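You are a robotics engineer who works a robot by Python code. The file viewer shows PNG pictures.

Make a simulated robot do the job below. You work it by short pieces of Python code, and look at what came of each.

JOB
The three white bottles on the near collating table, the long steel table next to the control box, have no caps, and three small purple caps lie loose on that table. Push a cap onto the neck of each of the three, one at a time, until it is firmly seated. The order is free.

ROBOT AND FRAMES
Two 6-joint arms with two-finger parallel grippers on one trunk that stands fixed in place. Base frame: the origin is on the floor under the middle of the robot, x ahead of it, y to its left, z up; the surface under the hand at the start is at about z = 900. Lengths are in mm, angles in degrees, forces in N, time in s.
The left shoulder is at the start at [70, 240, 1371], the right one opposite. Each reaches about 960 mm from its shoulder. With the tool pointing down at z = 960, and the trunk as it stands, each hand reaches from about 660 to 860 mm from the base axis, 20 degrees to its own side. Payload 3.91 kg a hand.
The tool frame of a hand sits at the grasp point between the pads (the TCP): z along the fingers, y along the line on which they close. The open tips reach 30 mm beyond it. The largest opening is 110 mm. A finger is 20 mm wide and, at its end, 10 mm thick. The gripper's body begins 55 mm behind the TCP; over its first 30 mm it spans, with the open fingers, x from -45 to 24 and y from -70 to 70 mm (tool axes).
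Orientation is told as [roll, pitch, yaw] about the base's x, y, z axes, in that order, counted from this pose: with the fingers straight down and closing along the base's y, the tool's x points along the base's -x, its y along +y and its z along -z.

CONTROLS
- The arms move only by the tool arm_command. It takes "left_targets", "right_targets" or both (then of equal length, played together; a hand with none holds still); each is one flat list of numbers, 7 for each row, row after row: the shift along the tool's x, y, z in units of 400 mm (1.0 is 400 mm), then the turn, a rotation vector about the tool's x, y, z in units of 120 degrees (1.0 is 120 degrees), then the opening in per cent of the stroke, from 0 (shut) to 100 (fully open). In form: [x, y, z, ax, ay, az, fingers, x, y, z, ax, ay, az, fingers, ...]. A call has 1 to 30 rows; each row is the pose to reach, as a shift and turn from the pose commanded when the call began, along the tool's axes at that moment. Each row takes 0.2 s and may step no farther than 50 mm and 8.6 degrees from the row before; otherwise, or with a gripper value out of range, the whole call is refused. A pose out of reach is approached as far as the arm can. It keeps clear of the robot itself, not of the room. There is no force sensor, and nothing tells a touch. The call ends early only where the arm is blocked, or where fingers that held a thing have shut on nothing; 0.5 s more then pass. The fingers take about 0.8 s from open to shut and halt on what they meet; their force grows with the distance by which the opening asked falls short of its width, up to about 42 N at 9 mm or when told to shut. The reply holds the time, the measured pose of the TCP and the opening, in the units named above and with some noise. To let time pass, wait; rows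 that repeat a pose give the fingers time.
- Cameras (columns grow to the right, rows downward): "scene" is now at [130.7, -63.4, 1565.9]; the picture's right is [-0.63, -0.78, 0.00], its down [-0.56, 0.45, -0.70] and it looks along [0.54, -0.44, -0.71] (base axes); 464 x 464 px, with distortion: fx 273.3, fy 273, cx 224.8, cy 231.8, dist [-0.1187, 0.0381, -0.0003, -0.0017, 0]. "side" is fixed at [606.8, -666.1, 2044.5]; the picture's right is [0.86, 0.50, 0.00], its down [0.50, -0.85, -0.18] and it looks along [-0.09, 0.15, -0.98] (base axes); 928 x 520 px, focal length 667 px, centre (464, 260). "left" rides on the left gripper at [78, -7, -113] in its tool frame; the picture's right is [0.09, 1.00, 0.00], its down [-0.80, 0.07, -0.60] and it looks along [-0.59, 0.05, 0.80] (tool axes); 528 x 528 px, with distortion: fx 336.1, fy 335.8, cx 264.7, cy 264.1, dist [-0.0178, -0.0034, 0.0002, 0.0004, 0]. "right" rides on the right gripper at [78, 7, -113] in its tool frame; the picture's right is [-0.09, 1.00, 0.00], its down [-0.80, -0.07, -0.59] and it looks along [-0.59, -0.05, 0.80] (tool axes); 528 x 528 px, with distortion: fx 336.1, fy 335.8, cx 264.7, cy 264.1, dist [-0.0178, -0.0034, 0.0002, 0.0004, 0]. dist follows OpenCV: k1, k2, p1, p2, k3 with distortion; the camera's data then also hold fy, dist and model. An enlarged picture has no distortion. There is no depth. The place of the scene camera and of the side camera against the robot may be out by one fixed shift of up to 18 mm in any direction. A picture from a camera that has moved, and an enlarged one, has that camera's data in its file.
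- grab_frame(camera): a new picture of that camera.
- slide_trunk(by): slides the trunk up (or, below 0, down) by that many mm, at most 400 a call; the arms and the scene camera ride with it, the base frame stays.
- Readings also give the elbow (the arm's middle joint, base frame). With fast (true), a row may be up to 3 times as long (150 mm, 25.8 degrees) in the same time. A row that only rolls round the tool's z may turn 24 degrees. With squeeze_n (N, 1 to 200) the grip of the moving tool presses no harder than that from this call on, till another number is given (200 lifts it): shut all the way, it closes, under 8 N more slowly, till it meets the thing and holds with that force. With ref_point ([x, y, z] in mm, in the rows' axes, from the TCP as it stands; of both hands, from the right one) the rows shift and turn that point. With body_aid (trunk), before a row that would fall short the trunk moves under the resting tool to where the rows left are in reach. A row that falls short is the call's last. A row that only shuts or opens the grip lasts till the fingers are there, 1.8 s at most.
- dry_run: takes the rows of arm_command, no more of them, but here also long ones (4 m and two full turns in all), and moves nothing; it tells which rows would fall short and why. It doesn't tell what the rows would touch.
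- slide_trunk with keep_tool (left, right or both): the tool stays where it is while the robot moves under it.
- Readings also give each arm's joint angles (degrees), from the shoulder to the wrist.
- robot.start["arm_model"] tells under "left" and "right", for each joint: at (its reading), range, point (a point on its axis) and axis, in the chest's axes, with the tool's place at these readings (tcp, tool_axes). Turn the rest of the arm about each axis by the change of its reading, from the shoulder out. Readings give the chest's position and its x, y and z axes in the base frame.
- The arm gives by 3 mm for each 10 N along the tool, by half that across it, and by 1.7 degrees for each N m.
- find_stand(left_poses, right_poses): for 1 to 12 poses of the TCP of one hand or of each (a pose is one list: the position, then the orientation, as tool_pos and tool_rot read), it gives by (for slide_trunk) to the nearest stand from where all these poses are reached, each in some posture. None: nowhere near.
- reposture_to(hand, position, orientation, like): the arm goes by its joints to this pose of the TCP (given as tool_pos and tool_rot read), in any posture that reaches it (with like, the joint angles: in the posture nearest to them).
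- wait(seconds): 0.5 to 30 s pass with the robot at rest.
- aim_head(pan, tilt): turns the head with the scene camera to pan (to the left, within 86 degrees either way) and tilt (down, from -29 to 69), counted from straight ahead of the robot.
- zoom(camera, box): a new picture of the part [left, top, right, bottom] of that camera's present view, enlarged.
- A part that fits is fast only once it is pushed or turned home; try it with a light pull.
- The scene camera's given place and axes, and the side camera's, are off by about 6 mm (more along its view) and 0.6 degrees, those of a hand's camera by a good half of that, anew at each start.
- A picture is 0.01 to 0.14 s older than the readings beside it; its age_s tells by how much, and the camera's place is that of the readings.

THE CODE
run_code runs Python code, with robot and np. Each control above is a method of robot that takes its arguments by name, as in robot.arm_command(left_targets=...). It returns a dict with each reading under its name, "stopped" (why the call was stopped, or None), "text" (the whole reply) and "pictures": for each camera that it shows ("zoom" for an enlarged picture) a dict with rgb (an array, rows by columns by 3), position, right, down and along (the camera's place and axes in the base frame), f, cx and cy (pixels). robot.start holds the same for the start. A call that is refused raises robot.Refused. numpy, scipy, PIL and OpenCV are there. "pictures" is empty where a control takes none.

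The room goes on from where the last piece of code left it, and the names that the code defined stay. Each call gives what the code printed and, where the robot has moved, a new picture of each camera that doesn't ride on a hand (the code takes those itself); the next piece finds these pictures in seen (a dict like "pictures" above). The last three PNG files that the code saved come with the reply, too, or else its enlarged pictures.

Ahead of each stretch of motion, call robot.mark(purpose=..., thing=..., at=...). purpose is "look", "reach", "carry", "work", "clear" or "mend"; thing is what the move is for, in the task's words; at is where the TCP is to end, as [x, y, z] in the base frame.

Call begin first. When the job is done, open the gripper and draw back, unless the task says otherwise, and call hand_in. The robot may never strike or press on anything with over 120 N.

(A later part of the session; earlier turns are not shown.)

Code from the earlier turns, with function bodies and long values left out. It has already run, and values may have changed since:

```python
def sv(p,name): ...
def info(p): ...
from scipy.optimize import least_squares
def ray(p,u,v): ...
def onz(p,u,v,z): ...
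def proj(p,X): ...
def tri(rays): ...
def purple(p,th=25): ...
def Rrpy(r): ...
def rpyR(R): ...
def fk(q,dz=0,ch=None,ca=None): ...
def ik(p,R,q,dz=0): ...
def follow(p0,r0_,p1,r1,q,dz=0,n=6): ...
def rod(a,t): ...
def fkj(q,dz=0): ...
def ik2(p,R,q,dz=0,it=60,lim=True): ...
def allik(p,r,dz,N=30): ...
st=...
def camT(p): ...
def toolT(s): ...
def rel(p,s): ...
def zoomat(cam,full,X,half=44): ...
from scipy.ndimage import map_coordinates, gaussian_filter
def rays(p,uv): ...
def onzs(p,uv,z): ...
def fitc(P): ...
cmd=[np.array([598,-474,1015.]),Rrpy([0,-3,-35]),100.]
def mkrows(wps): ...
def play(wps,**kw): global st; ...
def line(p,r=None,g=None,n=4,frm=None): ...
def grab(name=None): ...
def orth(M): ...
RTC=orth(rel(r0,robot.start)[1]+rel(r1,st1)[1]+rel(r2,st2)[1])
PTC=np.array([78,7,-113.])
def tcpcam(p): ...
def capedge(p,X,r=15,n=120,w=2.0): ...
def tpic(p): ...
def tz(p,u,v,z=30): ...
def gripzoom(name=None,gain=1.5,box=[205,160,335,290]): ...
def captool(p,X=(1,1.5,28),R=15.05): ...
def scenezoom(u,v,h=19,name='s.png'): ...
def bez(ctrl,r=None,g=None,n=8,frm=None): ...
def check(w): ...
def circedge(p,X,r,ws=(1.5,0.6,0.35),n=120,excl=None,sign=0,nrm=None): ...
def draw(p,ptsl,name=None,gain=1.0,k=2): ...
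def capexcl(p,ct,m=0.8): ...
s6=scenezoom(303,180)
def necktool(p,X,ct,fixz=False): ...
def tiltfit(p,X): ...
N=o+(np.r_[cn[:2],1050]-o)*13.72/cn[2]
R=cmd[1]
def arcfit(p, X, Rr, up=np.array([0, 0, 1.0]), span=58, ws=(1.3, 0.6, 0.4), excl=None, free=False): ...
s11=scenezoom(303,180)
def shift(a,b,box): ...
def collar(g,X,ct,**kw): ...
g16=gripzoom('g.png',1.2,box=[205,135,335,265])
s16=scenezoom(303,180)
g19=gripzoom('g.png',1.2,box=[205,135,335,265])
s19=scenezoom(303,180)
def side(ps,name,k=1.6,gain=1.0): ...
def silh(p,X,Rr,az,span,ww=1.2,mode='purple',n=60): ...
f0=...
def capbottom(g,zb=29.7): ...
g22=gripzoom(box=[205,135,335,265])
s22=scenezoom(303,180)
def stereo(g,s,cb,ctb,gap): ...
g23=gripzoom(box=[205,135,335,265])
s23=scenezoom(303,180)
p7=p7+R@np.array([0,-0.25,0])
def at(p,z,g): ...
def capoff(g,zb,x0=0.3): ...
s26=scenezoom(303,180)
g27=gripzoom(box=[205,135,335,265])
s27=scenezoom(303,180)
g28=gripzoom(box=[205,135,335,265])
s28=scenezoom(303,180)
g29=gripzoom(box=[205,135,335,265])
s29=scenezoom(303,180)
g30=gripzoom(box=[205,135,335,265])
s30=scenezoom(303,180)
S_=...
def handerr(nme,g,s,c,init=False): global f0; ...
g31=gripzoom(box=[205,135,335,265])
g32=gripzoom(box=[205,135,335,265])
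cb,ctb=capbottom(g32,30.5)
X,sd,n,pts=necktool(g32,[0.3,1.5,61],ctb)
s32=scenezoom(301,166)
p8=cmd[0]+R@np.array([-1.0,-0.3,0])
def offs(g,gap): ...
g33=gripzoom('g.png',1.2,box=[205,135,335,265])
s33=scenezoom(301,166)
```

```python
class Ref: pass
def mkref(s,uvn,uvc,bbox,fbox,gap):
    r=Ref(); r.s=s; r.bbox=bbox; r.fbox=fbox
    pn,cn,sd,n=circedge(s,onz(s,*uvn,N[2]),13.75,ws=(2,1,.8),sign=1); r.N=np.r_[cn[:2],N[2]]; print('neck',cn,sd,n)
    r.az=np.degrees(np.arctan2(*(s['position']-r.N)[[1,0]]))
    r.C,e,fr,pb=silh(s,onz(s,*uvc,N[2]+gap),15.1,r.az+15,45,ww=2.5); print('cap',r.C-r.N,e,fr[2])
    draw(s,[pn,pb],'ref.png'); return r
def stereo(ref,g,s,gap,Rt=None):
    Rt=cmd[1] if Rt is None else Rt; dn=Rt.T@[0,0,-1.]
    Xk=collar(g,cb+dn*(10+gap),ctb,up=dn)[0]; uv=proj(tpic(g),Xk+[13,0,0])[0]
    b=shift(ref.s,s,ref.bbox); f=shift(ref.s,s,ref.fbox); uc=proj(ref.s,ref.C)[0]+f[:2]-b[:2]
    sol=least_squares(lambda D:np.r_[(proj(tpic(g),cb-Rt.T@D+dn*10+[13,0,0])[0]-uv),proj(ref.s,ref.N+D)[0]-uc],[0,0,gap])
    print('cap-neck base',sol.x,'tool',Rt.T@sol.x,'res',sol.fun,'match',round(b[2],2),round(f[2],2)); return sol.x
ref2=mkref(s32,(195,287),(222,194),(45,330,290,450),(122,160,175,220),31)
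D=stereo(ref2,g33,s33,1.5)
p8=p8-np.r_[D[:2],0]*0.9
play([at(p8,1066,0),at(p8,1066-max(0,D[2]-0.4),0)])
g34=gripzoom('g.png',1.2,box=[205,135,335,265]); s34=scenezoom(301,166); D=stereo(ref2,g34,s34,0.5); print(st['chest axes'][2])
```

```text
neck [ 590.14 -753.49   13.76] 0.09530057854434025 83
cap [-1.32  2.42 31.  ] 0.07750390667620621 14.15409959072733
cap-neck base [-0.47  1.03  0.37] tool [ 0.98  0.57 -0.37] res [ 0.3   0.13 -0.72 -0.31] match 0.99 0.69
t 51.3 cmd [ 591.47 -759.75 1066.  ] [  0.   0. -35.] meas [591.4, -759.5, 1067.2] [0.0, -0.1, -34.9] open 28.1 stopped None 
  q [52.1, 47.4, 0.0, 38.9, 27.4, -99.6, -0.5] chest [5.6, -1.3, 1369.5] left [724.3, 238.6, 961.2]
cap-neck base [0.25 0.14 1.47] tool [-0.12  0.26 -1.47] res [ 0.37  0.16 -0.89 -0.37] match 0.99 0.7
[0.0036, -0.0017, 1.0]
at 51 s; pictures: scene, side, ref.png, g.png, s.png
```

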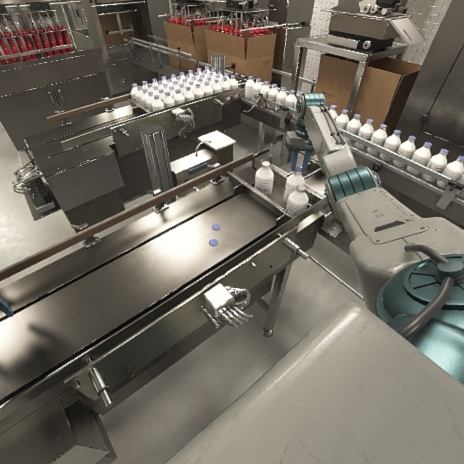

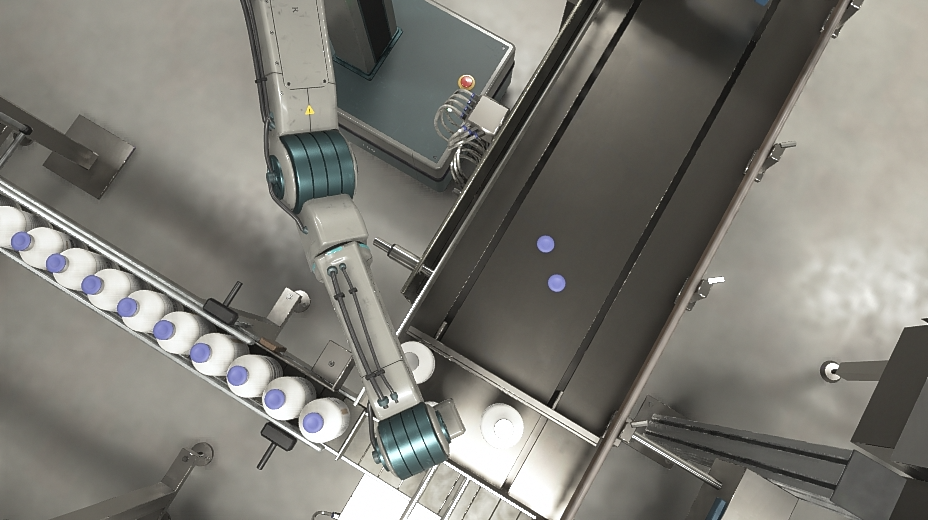

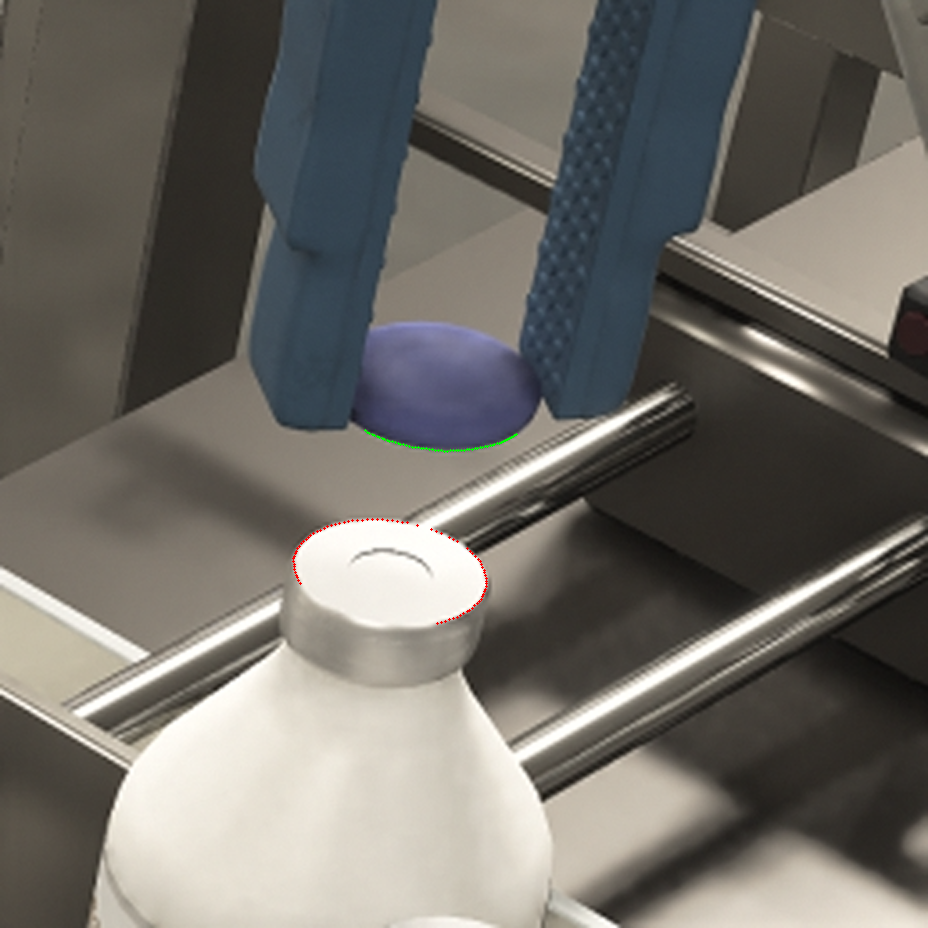

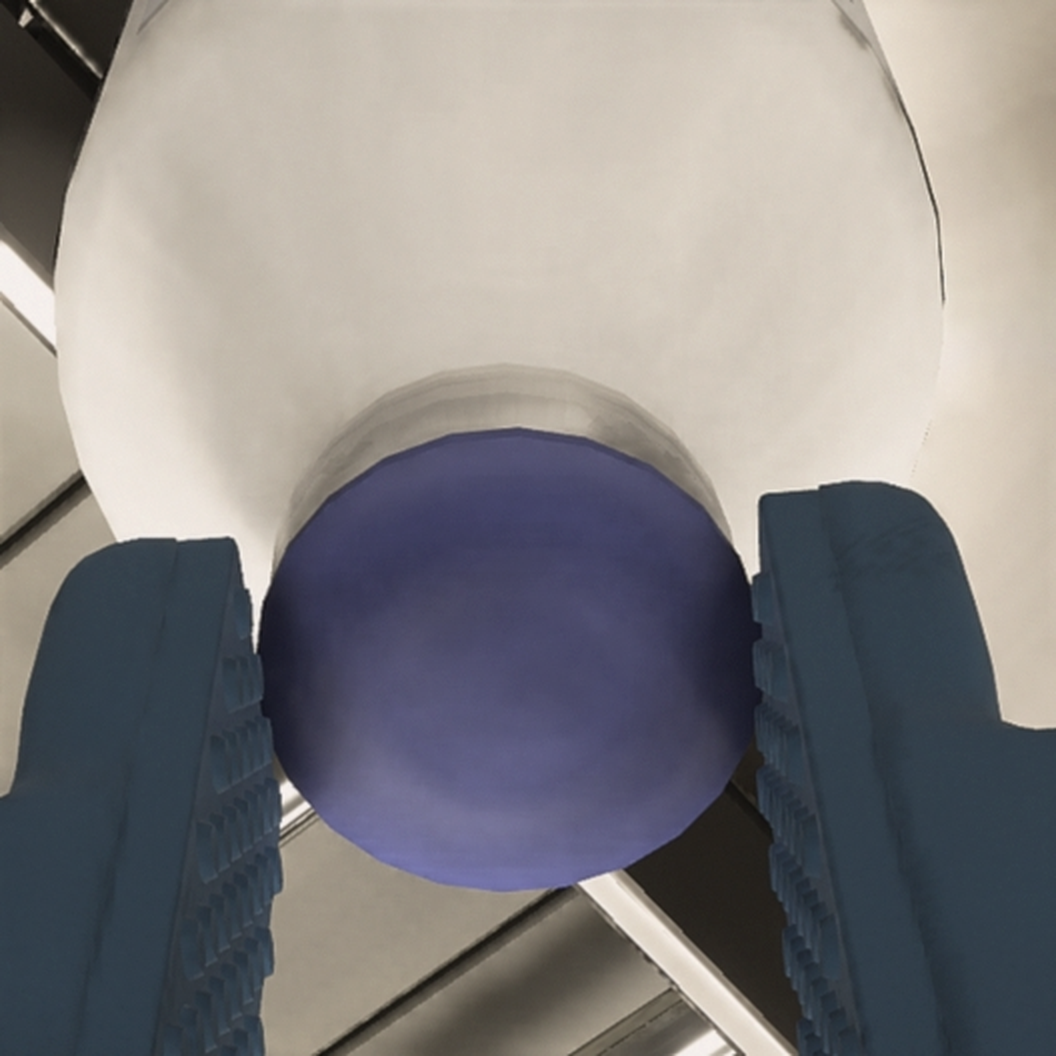

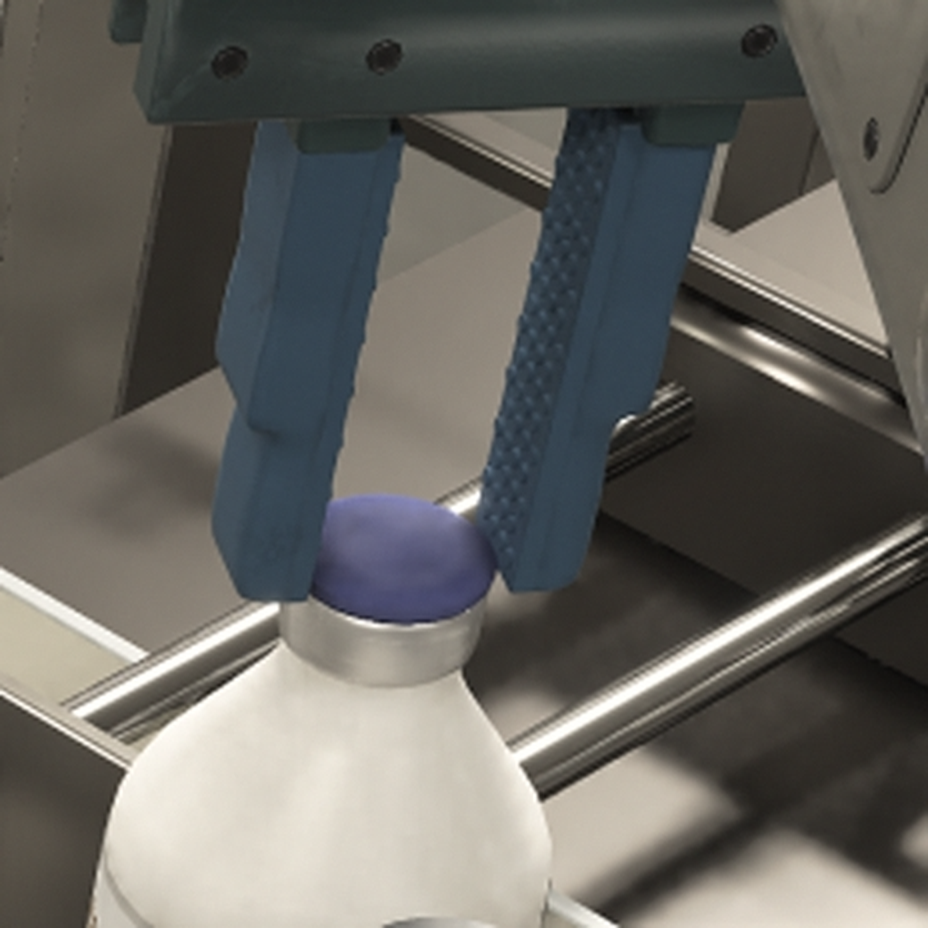

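```python
p8=p8-np.r_[D[:2],0]*0.7
robot.mark(purpose='work',thing='press the first purple cap home on the second bottle',at=[float(p8[0]),float(p8[1]),1052.5])
play([at(p8,z,0) for z in (1064.5,1062.5,1059,1055.5,1052.5,1052.5,1052.5)])
g35=gripzoom(box=[205,135,335,265]); s35=scenezoom(301,166); stereo(ref2,g35,s35,0); print(st['chest axes'][2],captool(g35))
robot.mark(purpose='work',thing='check the first purple cap with a light pull',at=[float(p8[0]),float(p8[1]),1067.5])
play([at(p8,z,0) for z in (1057,1061,1063,1064)])
g36=gripzoom(box=[205,135,335,265]); s36=scenezoom(301,166); stereo(ref2,g36,s36,0); print(st['chest axes'][2],captool(g36))
play([at(p8,z,0) for z in (1064.5,1065.5,1066.5,1067.5)],squeeze_n=3)
g37=gripzoom(box=[205,135,335,265]); s37=scenezoom(301,166); stereo(ref2,g37,s37,1.5); print(st['chest axes'][2],captool(g37))
side([g35,g36,g37],'g.png',1.3,1.2); side([s35,s36,s37],'s.png',1.5)
```

```text
t 52.7 cmd [ 591.3  -759.85 1052.5 ] [  0.   0. -35.] meas [592.1, -757.8, 1065.4] [0.0, -0.9, -35.2] open 28.1 stopped None 
  q [51.8, 47.3, 0.0, 38.5, 27.6, -98.3, -0.6] chest [2.9, 1.0, 1370.6] left [724.8, 240.6, 960.1]
cap-neck base [-0.21  0.47 -0.7 ] tool [0.44 0.27 0.7 ] res [ 0.36  0.15 -0.87 -0.37] match 0.98 0.65
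[0.0017, 0.0011, 1.0] (array([ 1.16,  1.55, 27.57]), np.float64(0.09213711980314959), np.int64(95))
t 53.6 cmd [ 591.3  -759.85 1064.  ] [  0.   0. -35.] meas [591.1, -758.5, 1064.6] [0.1, -0.1, -35.1] open 28.1 stopped None 
  q [51.9, 47.3, 0.0, 38.8, 27.5, -99.3, -0.5] chest [4.9, -2.0, 1370.2] left [724.0, 239.7, 961.8]
cap-neck base [-0.32  0.34 -0.46] tool [0.46 0.1  0.46] res [ 0.31  0.13 -0.75 -0.33] match 0.99 0.66
[0.0034, -0.0014, 1.0] (array([ 1.32,  1.56, 27.2 ]), np.float64(0.10201775850762093), np.int64(99))
t 54.9 cmd [ 591.3  -759.85 1067.5 ] [  0.   0. -35.] meas [590.6, -759.6, 1068.0] [0.1, 0.2, -35.0] open 28.9 stopped None 
  q [51.9, 47.6, 0.0, 39.4, 27.8, -100.0, -0.4] chest [5.3, -2.4, 1370.4] left [724.1, 239.9, 961.6]
cap-neck base [-1.42 -0.12  2.85] tool [ 1.1  -0.91 -2.85] res [ 0.08  0.03 -0.19 -0.08] match 0.99 0.73
[0.0037, -0.0016, 1.0] (array([ 1.23,  1.54, 27.36]), np.float64(0.11801205149564116), np.int64(105))
at 55 s; pictures: scene, side
```

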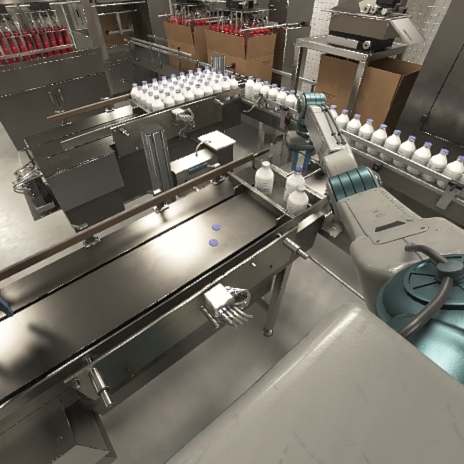

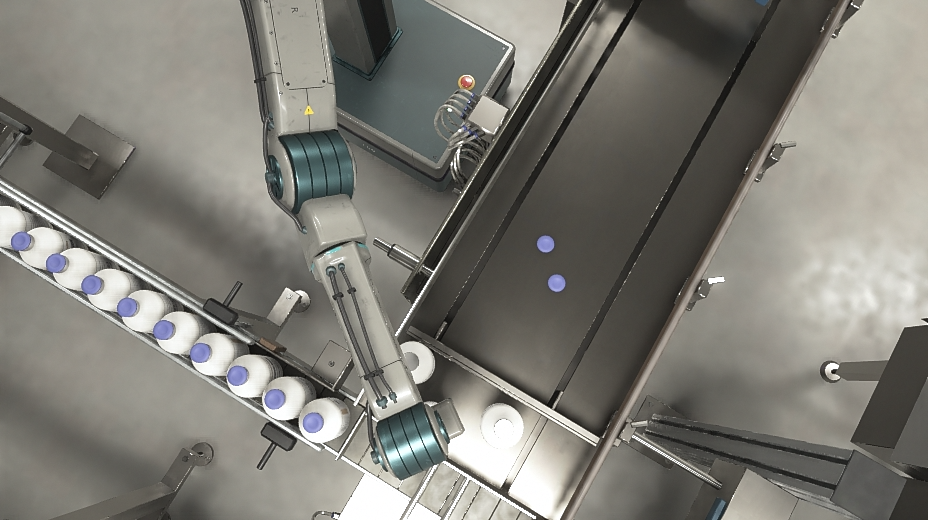

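```python
CB=np.array([0,0,30.5])   # cap's bottom centre in the true tool frame
def capat(P,lean,g=0,yaw=-35):
    Rt=Rrpy([0,-lean,yaw]); return (np.array(P,float)-Rt@CB,Rt,g)
for lean in (4,5,6,7,8):
    w=[capat([591.3,-759.8,1036],lean),capat([600,-755,1062],lean),capat([645,-730,1062],lean),capat([691,-703,1062],lean),capat([691,-703,1034],lean),capat([691,-703,1018],lean)]
    q=np.array(st['right_joint angles'])
    for p,Rt,g in w: q,e=ik2(p,Rt,q,0,lim=False)
    print(lean,q,round(e,1),robot.dry_run(right_targets=mkrows(w))['text'])
```

```text
4 [ 71.99  36.2    0.     9.91  10.6  -81.3   -0.74] 0.0 every row is in reach
5 [ 67.25  36.51   0.    17.93  13.26 -84.33   0.5 ] 0.0 every row is in reach
6 [ 64.55  36.77   0.    22.4   14.76 -85.49   1.37] 0.0 every row is in reach
7 [ 62.42  37.01   0.    25.88  15.94 -86.12   2.14] 0.0 every row is in reach
8 [ 60.58  37.24   0.    28.83  16.94 -86.46   2.85] 0.0 every row is in reach
at 55 s; pictures: scene, side
```

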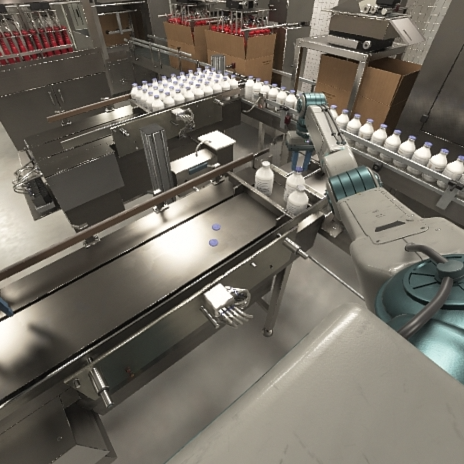

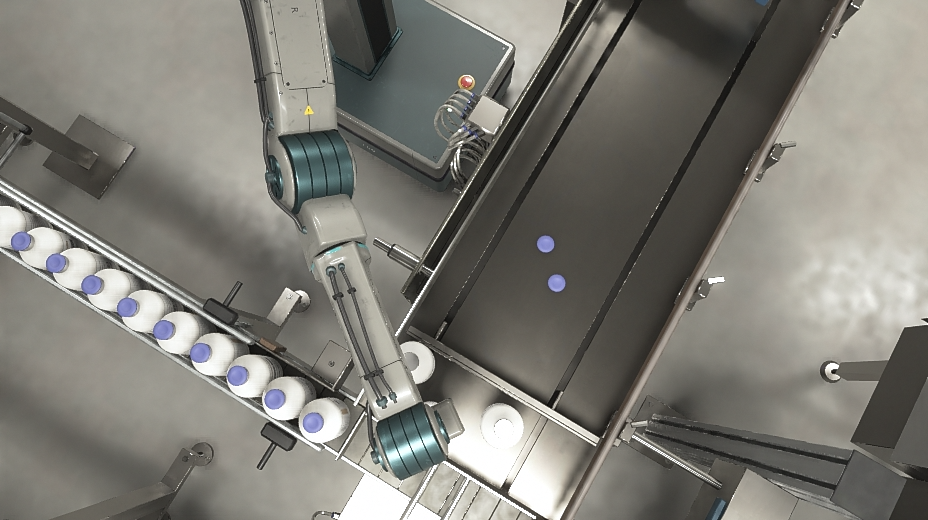

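View /workdir/runs/start0/s.png

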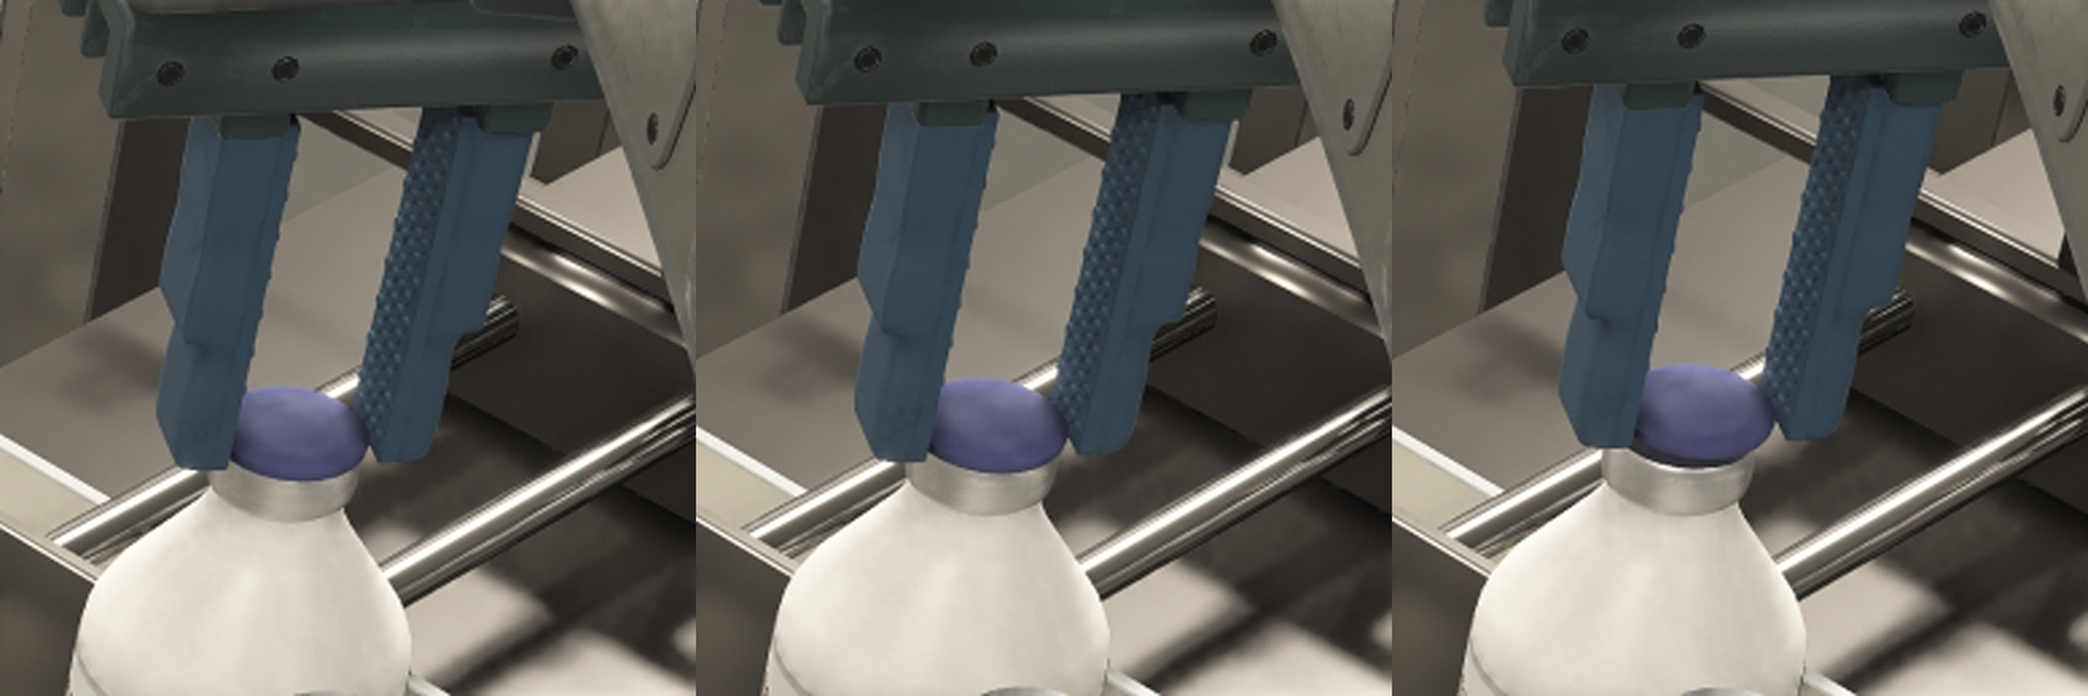

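```python
robot.mark(purpose='mend',thing='first purple cap, loose on the second bottle, to the neck of the third white bottle',at=[688.4,-701.2,1064.5])
P2=np.array([591.6,-759.8])
play([capat([*P2,1035.5],1),capat([*P2,1033.5],3),capat([*P2,1032.5],5),capat([*P2,1032.5],6)])
g38=gripzoom(box=[205,135,335,265]); print(tiltfit(g37,ctb),tiltfit(g38,ctb),sep='\n'); s38=scenezoom(301,166)
side([g38],'g.png',2,1.2)
```

```text
t 56.2 cmd [ 588.99 -757.97 1062.83] [ -0.  -6. -35.] meas [588.8, -757.8, 1064.2] [0.1, -6.0, -35.0] open 28.9 stopped None 
  q [43.9, 49.7, 0.0, 49.1, 34.0, -96.5, 4.2] chest [5.0, -2.0, 1370.5] left [724.1, 240.1, 961.4]
(array([ 0.5 ,  1.49, 28.79]), array([-1.81, -0.22]), np.float64(0.08377617868375946))
(array([ 0.15,  1.47, 29.29]), array([ 1.3 , -0.14]), np.float64(0.08436724771772189))
at 56 s; pictures: scene, side, s.png, g.png
```

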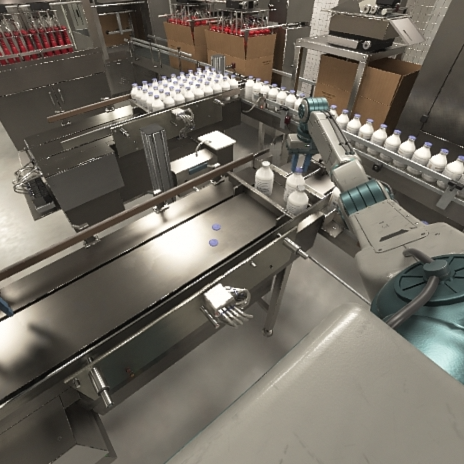

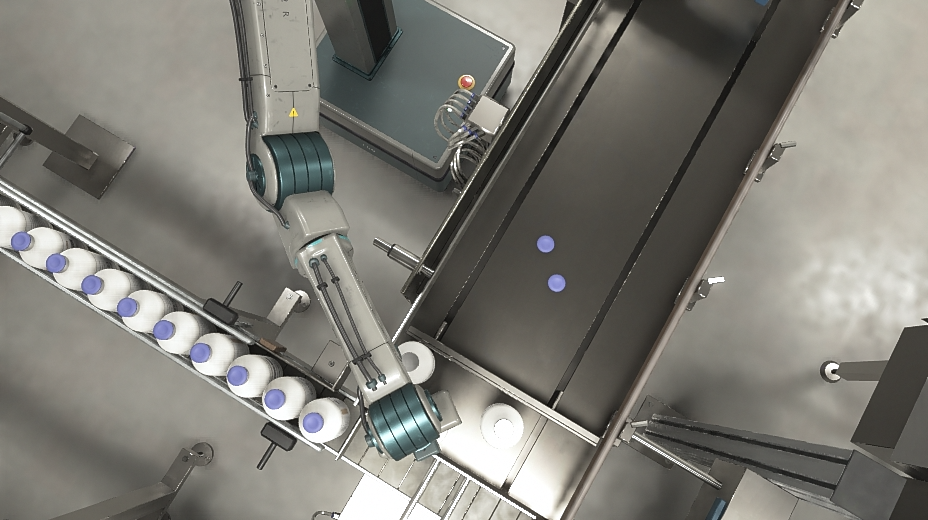

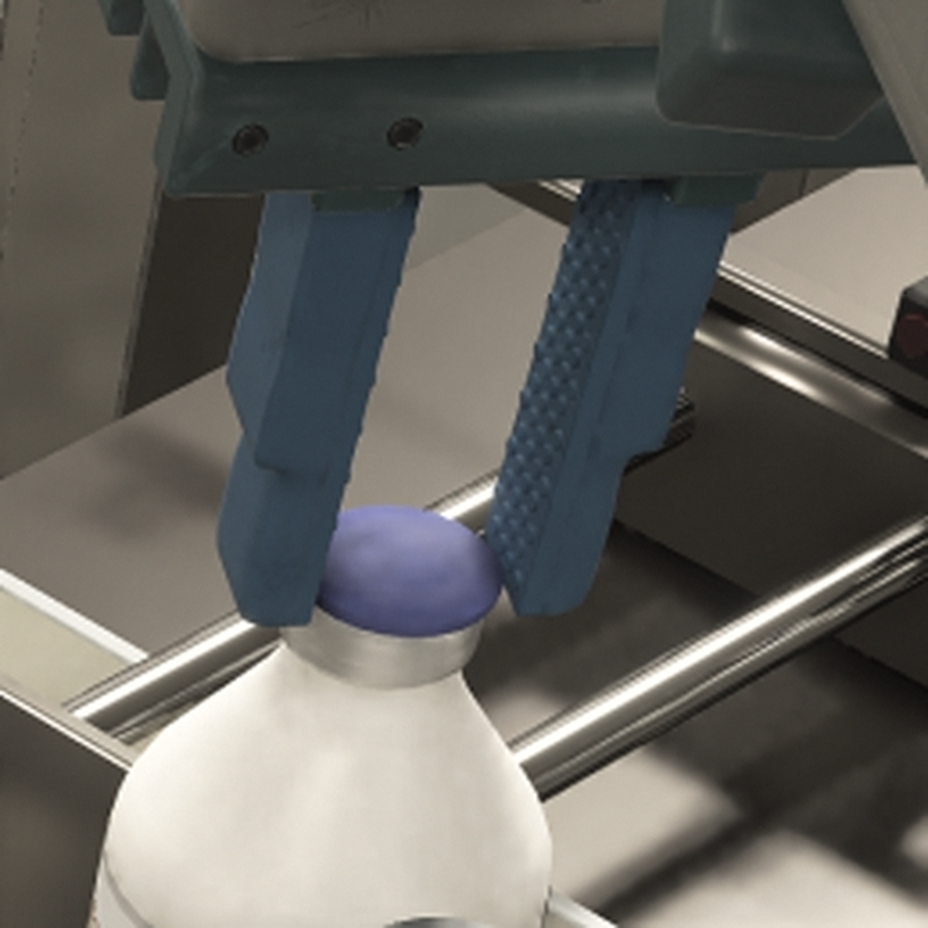

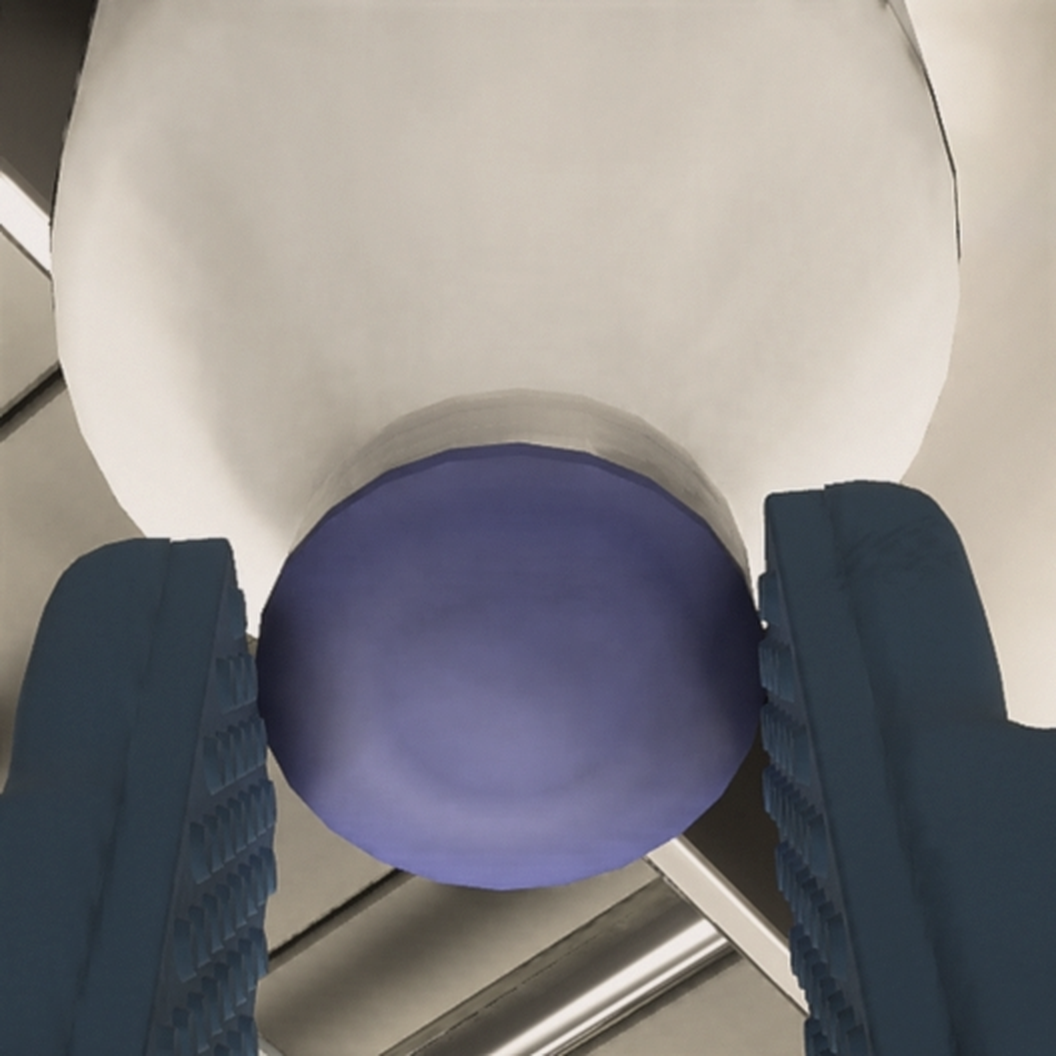

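```python
print(st['chest axes'][2],shift(s32,s38,(45,330,290,450)),shift(s32,s38,(300,250,440,400)))
play([capat([*P2,1030.8],6)],squeeze_n=5)
g39=gripzoom(box=[205,135,335,265]); print(tiltfit(g39,ctb),st['chest axes'][2])
tgt=capat([691,-703,1064],6)[0]
w=[capat([*P2,1036],6)]; w+=bez([w[0][0]+[1,1,35],w[0][0]+[50,28,32],tgt],n=6,frm=w[0])
play(w,squeeze_n=25)
g40=gripzoom('g.png',1.2,box=[205,135,335,265]); print(tiltfit(g40,ctb))
s40=scenezoom(268,160)
```

```text
[0.0034, -0.0014, 1.0] [-0.25  0.53  0.99] [-0.18  0.47  0.99]
t 56.6 cmd [ 588.99 -757.97 1061.13] [ -0.  -6. -35.] meas [588.7, -757.6, 1064.2] [0.1, -6.1, -35.0] open 28.9 stopped None 
  q [43.8, 49.7, 0.0, 49.2, 34.1, -96.3, 4.2] chest [4.7, -1.6, 1370.5] left [724.0, 239.5, 961.5]
(array([ 0.1 ,  1.47, 29.37]), array([ 1.55, -0.12]), np.float64(0.09311082736467155)) [0.0032, -0.0011, 1.0]
t 58.6 cmd [ 688.39 -701.17 1094.33] [ -0.  -6. -35.] meas [689.1, -699.1, 1091.6] [0.1, -6.0, -35.0] open 28.1 stopped None 
  q [62.6, 38.1, 0.0, 32.9, 16.6, -94.0, 3.2] chest [5.4, -3.6, 1369.0] left [724.0, 239.0, 961.5]
(array([ 0.07,  1.46, 29.27]), array([ 2.15, -0.4 ]), np.float64(0.09818631009329627))
at 59 s; pictures: scene, side, g.png, s.png
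```

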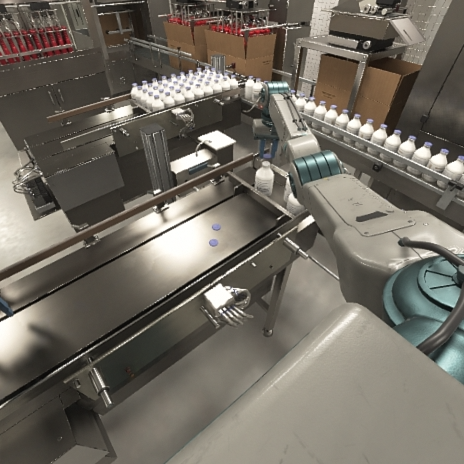

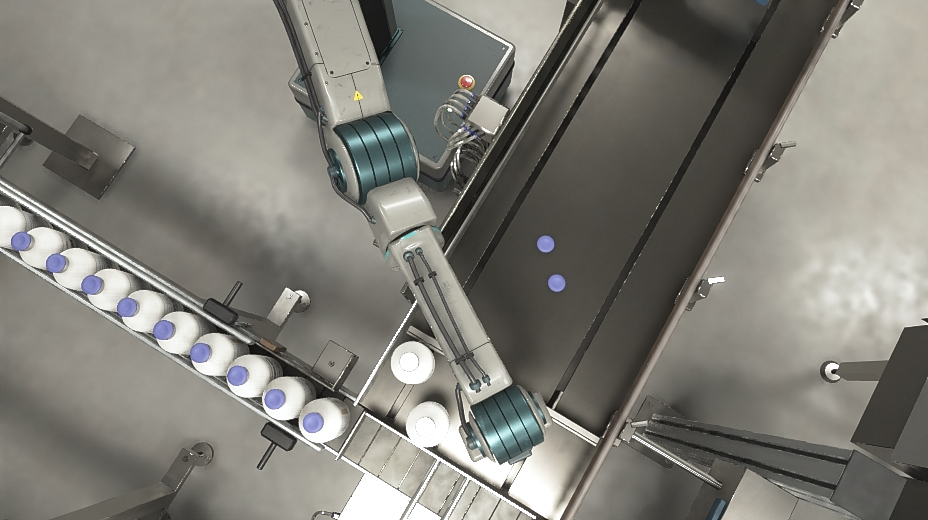

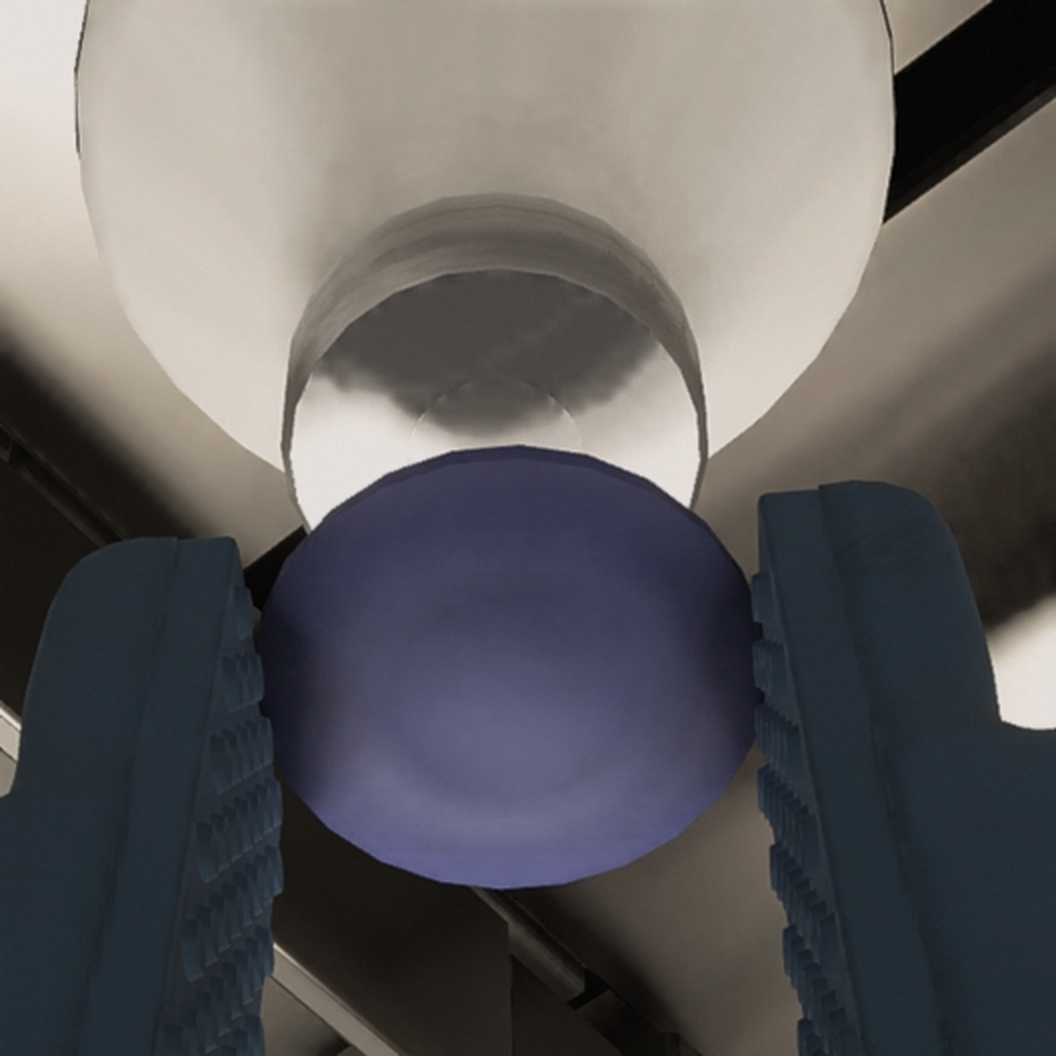

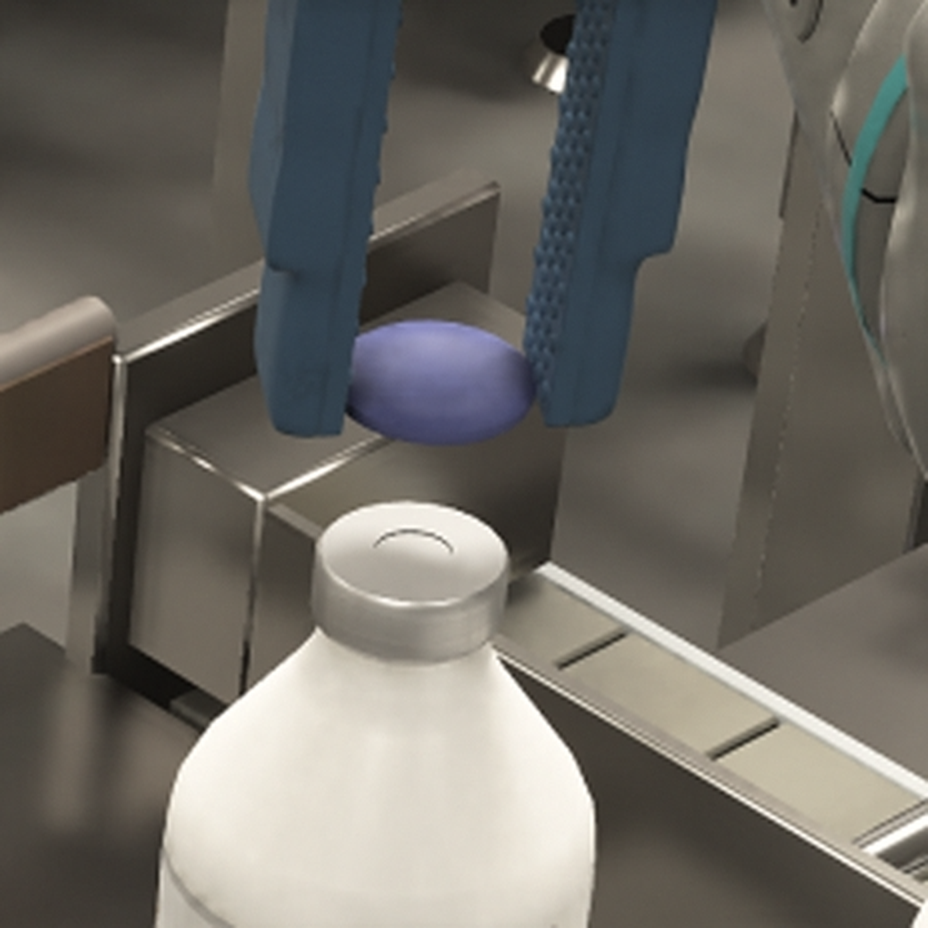

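```python
PTC0,RTC0=PTC.copy(),RTC.copy()
def setlean(lean,yaw=-35):
    global PTC,RTC,R,RT
    R=Rrpy([0,0,yaw]); RT=Rrpy([0,-lean,yaw]); M=R.T@RT; c0=np.array([0.4,1.5,30]); PTC=M@(PTC0-c0)+c0; RTC=M@RTC0
def at(p,z,g): return (np.r_[p[:2],z],RT,g)
setlean(6)
cb,ctb=capbottom(g40,30.6); print(cb,ctb)
X,sd,n,pts=necktool(g40,[-3,0.7,59],ctb); print('neck',X,sd,n); draw(g40,[pts],'g0.png',1.2)
ref3=mkref(s40,(206,276),(221,193),(70,330,310,455),(170,160,275,222),28)
if sd<0.1 and n>45 and np.abs(X-cb)[:2].max()<6:
    p9=cmd[0]+R@np.r_[(X-cb)[:2],0]; zc=cmd[0][2]-(X-cb)[2]; print(p9,zc)
    play([at(p9,zc+d,0) for d in (21,12.5,7,4,2.5)])
    g41=gripzoom('g.png',1.2,box=[205,135,335,265]); s41=scenezoom(268,160); D=stereo(ref3,g41,s41,2.0,Rt=R)
```

```text
[-0.07  1.4  30.6 ] [ 2.69  1.61 25.39]
neck [-2.05  0.7  58.64] 0.04792965515813218 70
neck [ 688.1  -696.39   14.22] 0.10886715862603903 72
cap [-1.36  1.67 28.  ] 0.09481141287817607 13.804142265447283
[ 689.61 -702.88 1094.33] 1066.293657194295
t 60.6 cmd [ 689.61 -702.88 1068.79] [ -0.  -6. -35.] meas [691.2, -703.6, 1067.6] [0.2, -6.1, -35.0] open 28.1 stopped None 
  q [63.5, 37.6, 0.0, 27.5, 15.8, -89.5, 2.1] chest [5.5, -3.6, 1369.0] left [724.2, 239.1, 961.3]
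cap-neck base [-5.32  3.11  8.52] tool [ 6.14 -0.5  -8.52] res [-1.71 -0.48  3.93  1.19] match 1.0 0.63
at 61 s; pictures: scene, side, ref.png, g.png, s.png
```

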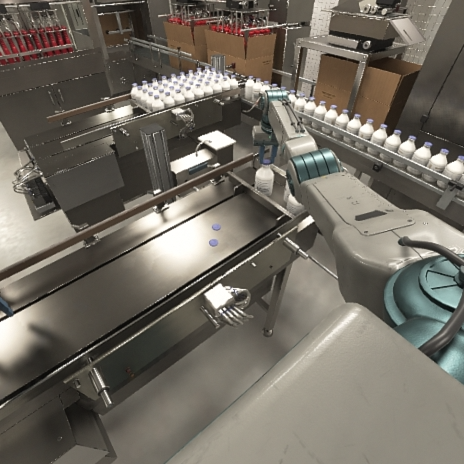

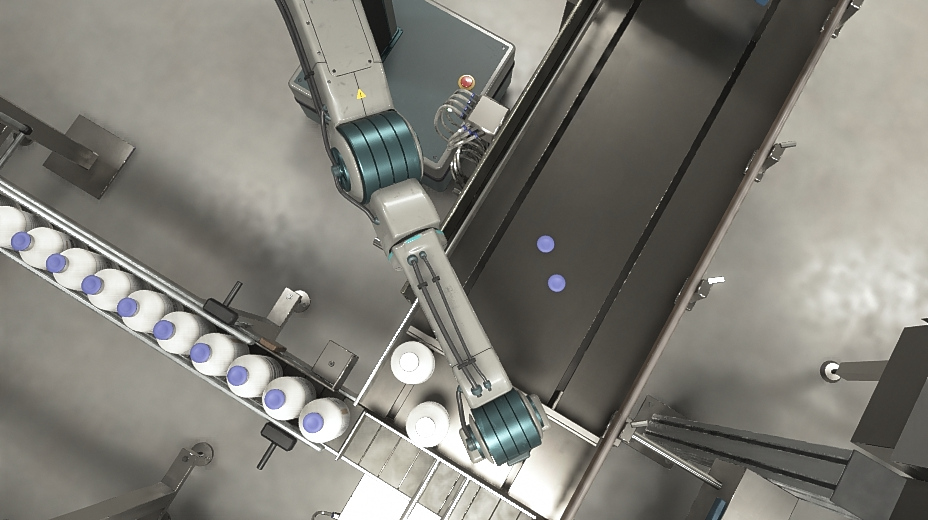

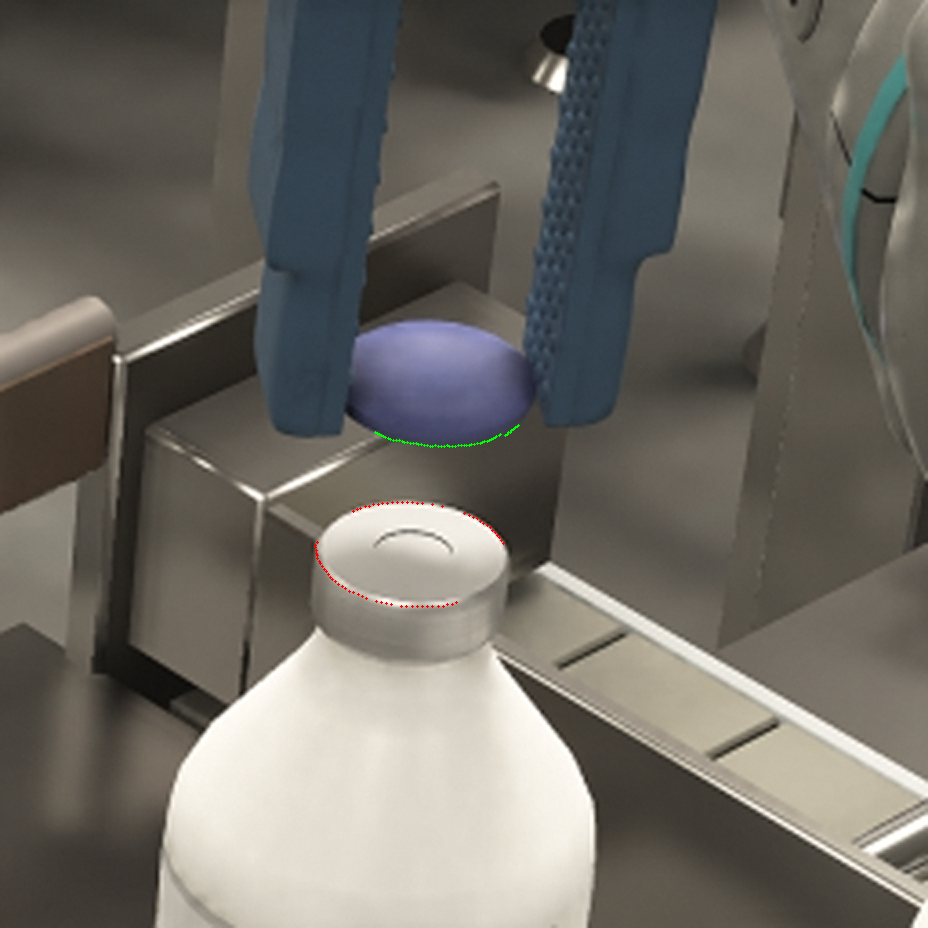

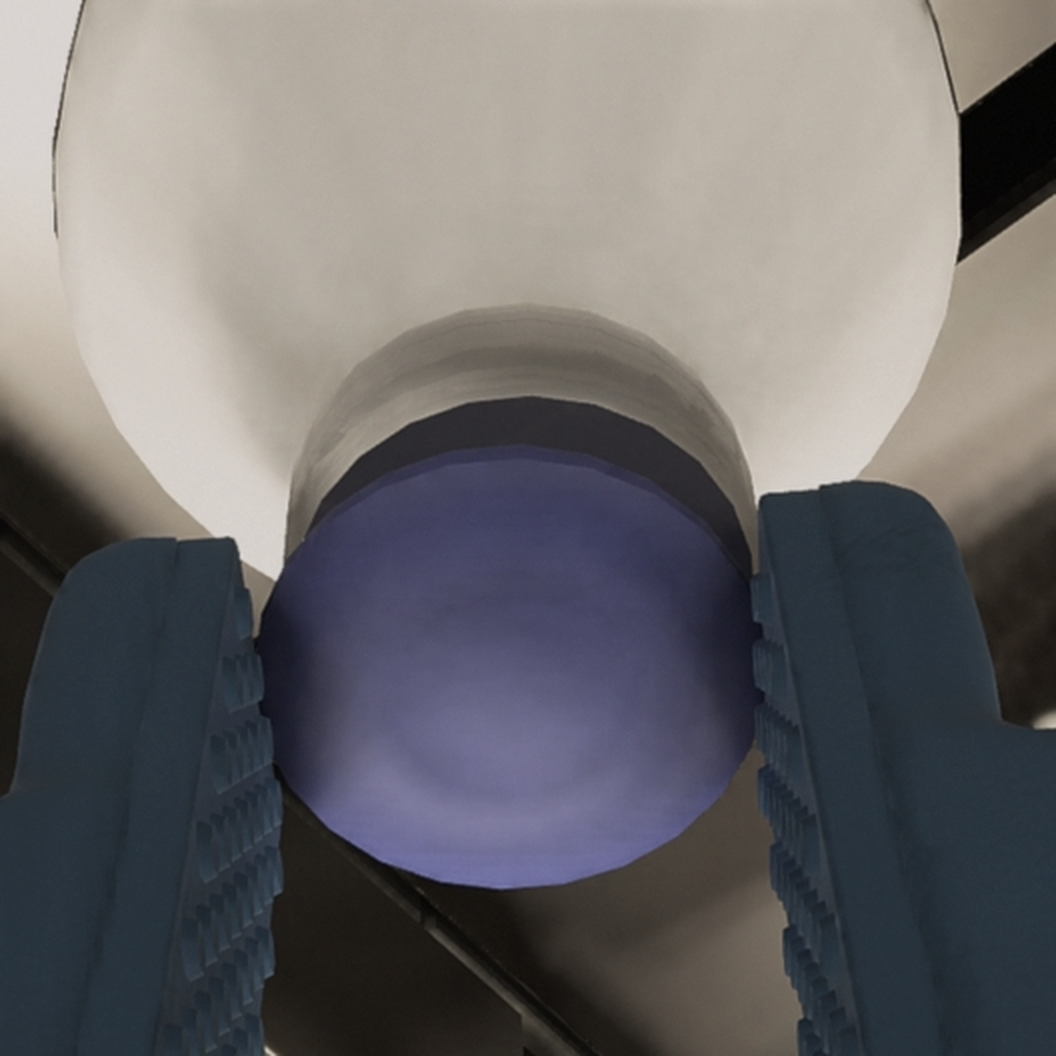

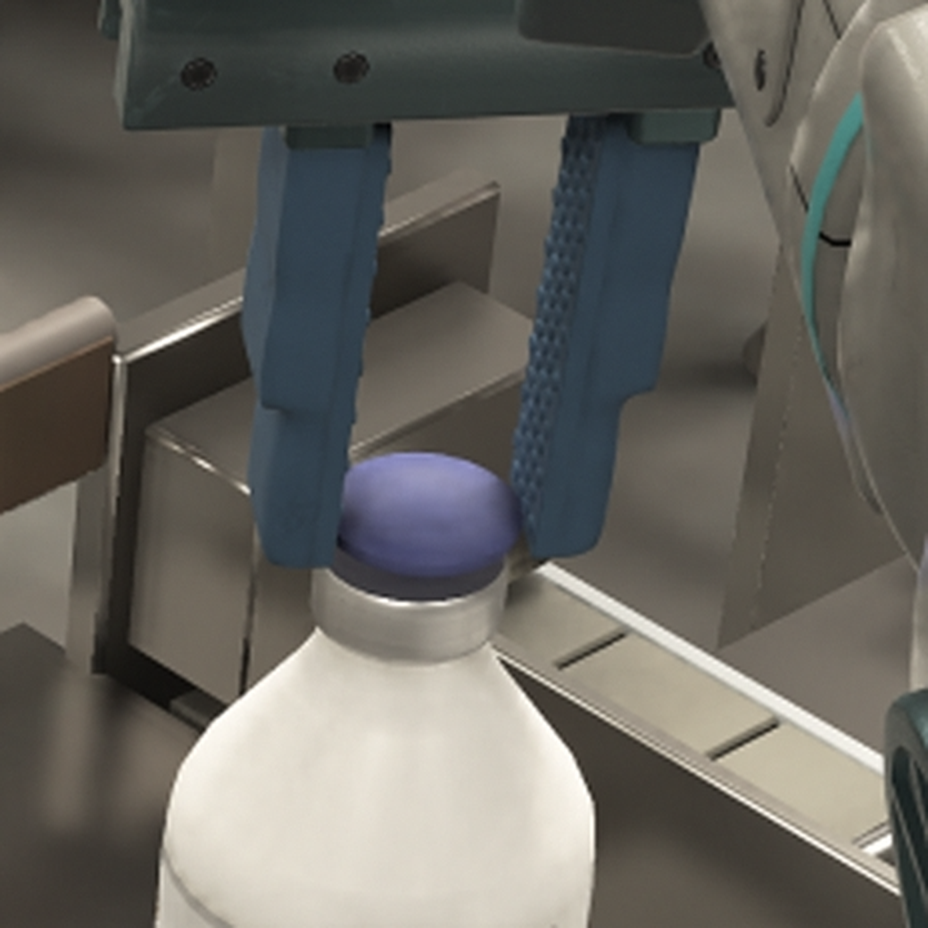

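```python
def collar(g,X,ct,**kw):
    tp=tpic(g); S=gaussian_filter(g['rgb'].astype(float).mean(2),1.0); th_=np.radians(np.linspace(-45,45,40)); u=np.c_[np.cos(th_),np.sin(th_),0*th_]; best=(-1,None)
    for dx in np.arange(-4,4.01,0.15):
        for dy in np.arange(-3,3.01,0.25):
            c=np.array(X)+[dx,dy,0]; a=proj(tp,c+u*14.35); b=proj(tp,c+u*13.85); e=proj(tp,c+u*15.5)
            sa,sb,se=[map_coordinates(S,[k[:,1]-.5,k[:,0]-.5],order=1,mode='nearest') for k in (a,b,e)]
            sc=np.where(sb>0.72*sa,np.clip(sa-sb,-12,12),0).mean()-1.0*np.abs(se-sa).mean()
            if sc>best[0] or best[1] is None: best=(sc,c)
    return arcfit(g,best[1],14.1,ws=(0.5,0.4))
for g,X0 in [(g40,X+[0,0,10]),(g41,cb+[0,0,13.5])]:
    r_=collar(g,X0,ctb); print(r_[:3])
draw(g41,[r_[3]],'g.png',1.2)
D=stereo(ref3,g41,s41,3.5,Rt=R)
```

```text
(array([-1.8 ,  0.76, 68.64]), 0.043, 60)
(array([ 2.56,  2.49, 44.1 ]), 0.036, 60)
cap-neck base [ 1.39 -2.34  3.77] tool [-2.48 -1.12 -3.77] res [ 0.38  0.1  -0.93 -0.26] match 1.0 0.63
at 61 s; pictures: g.png
```

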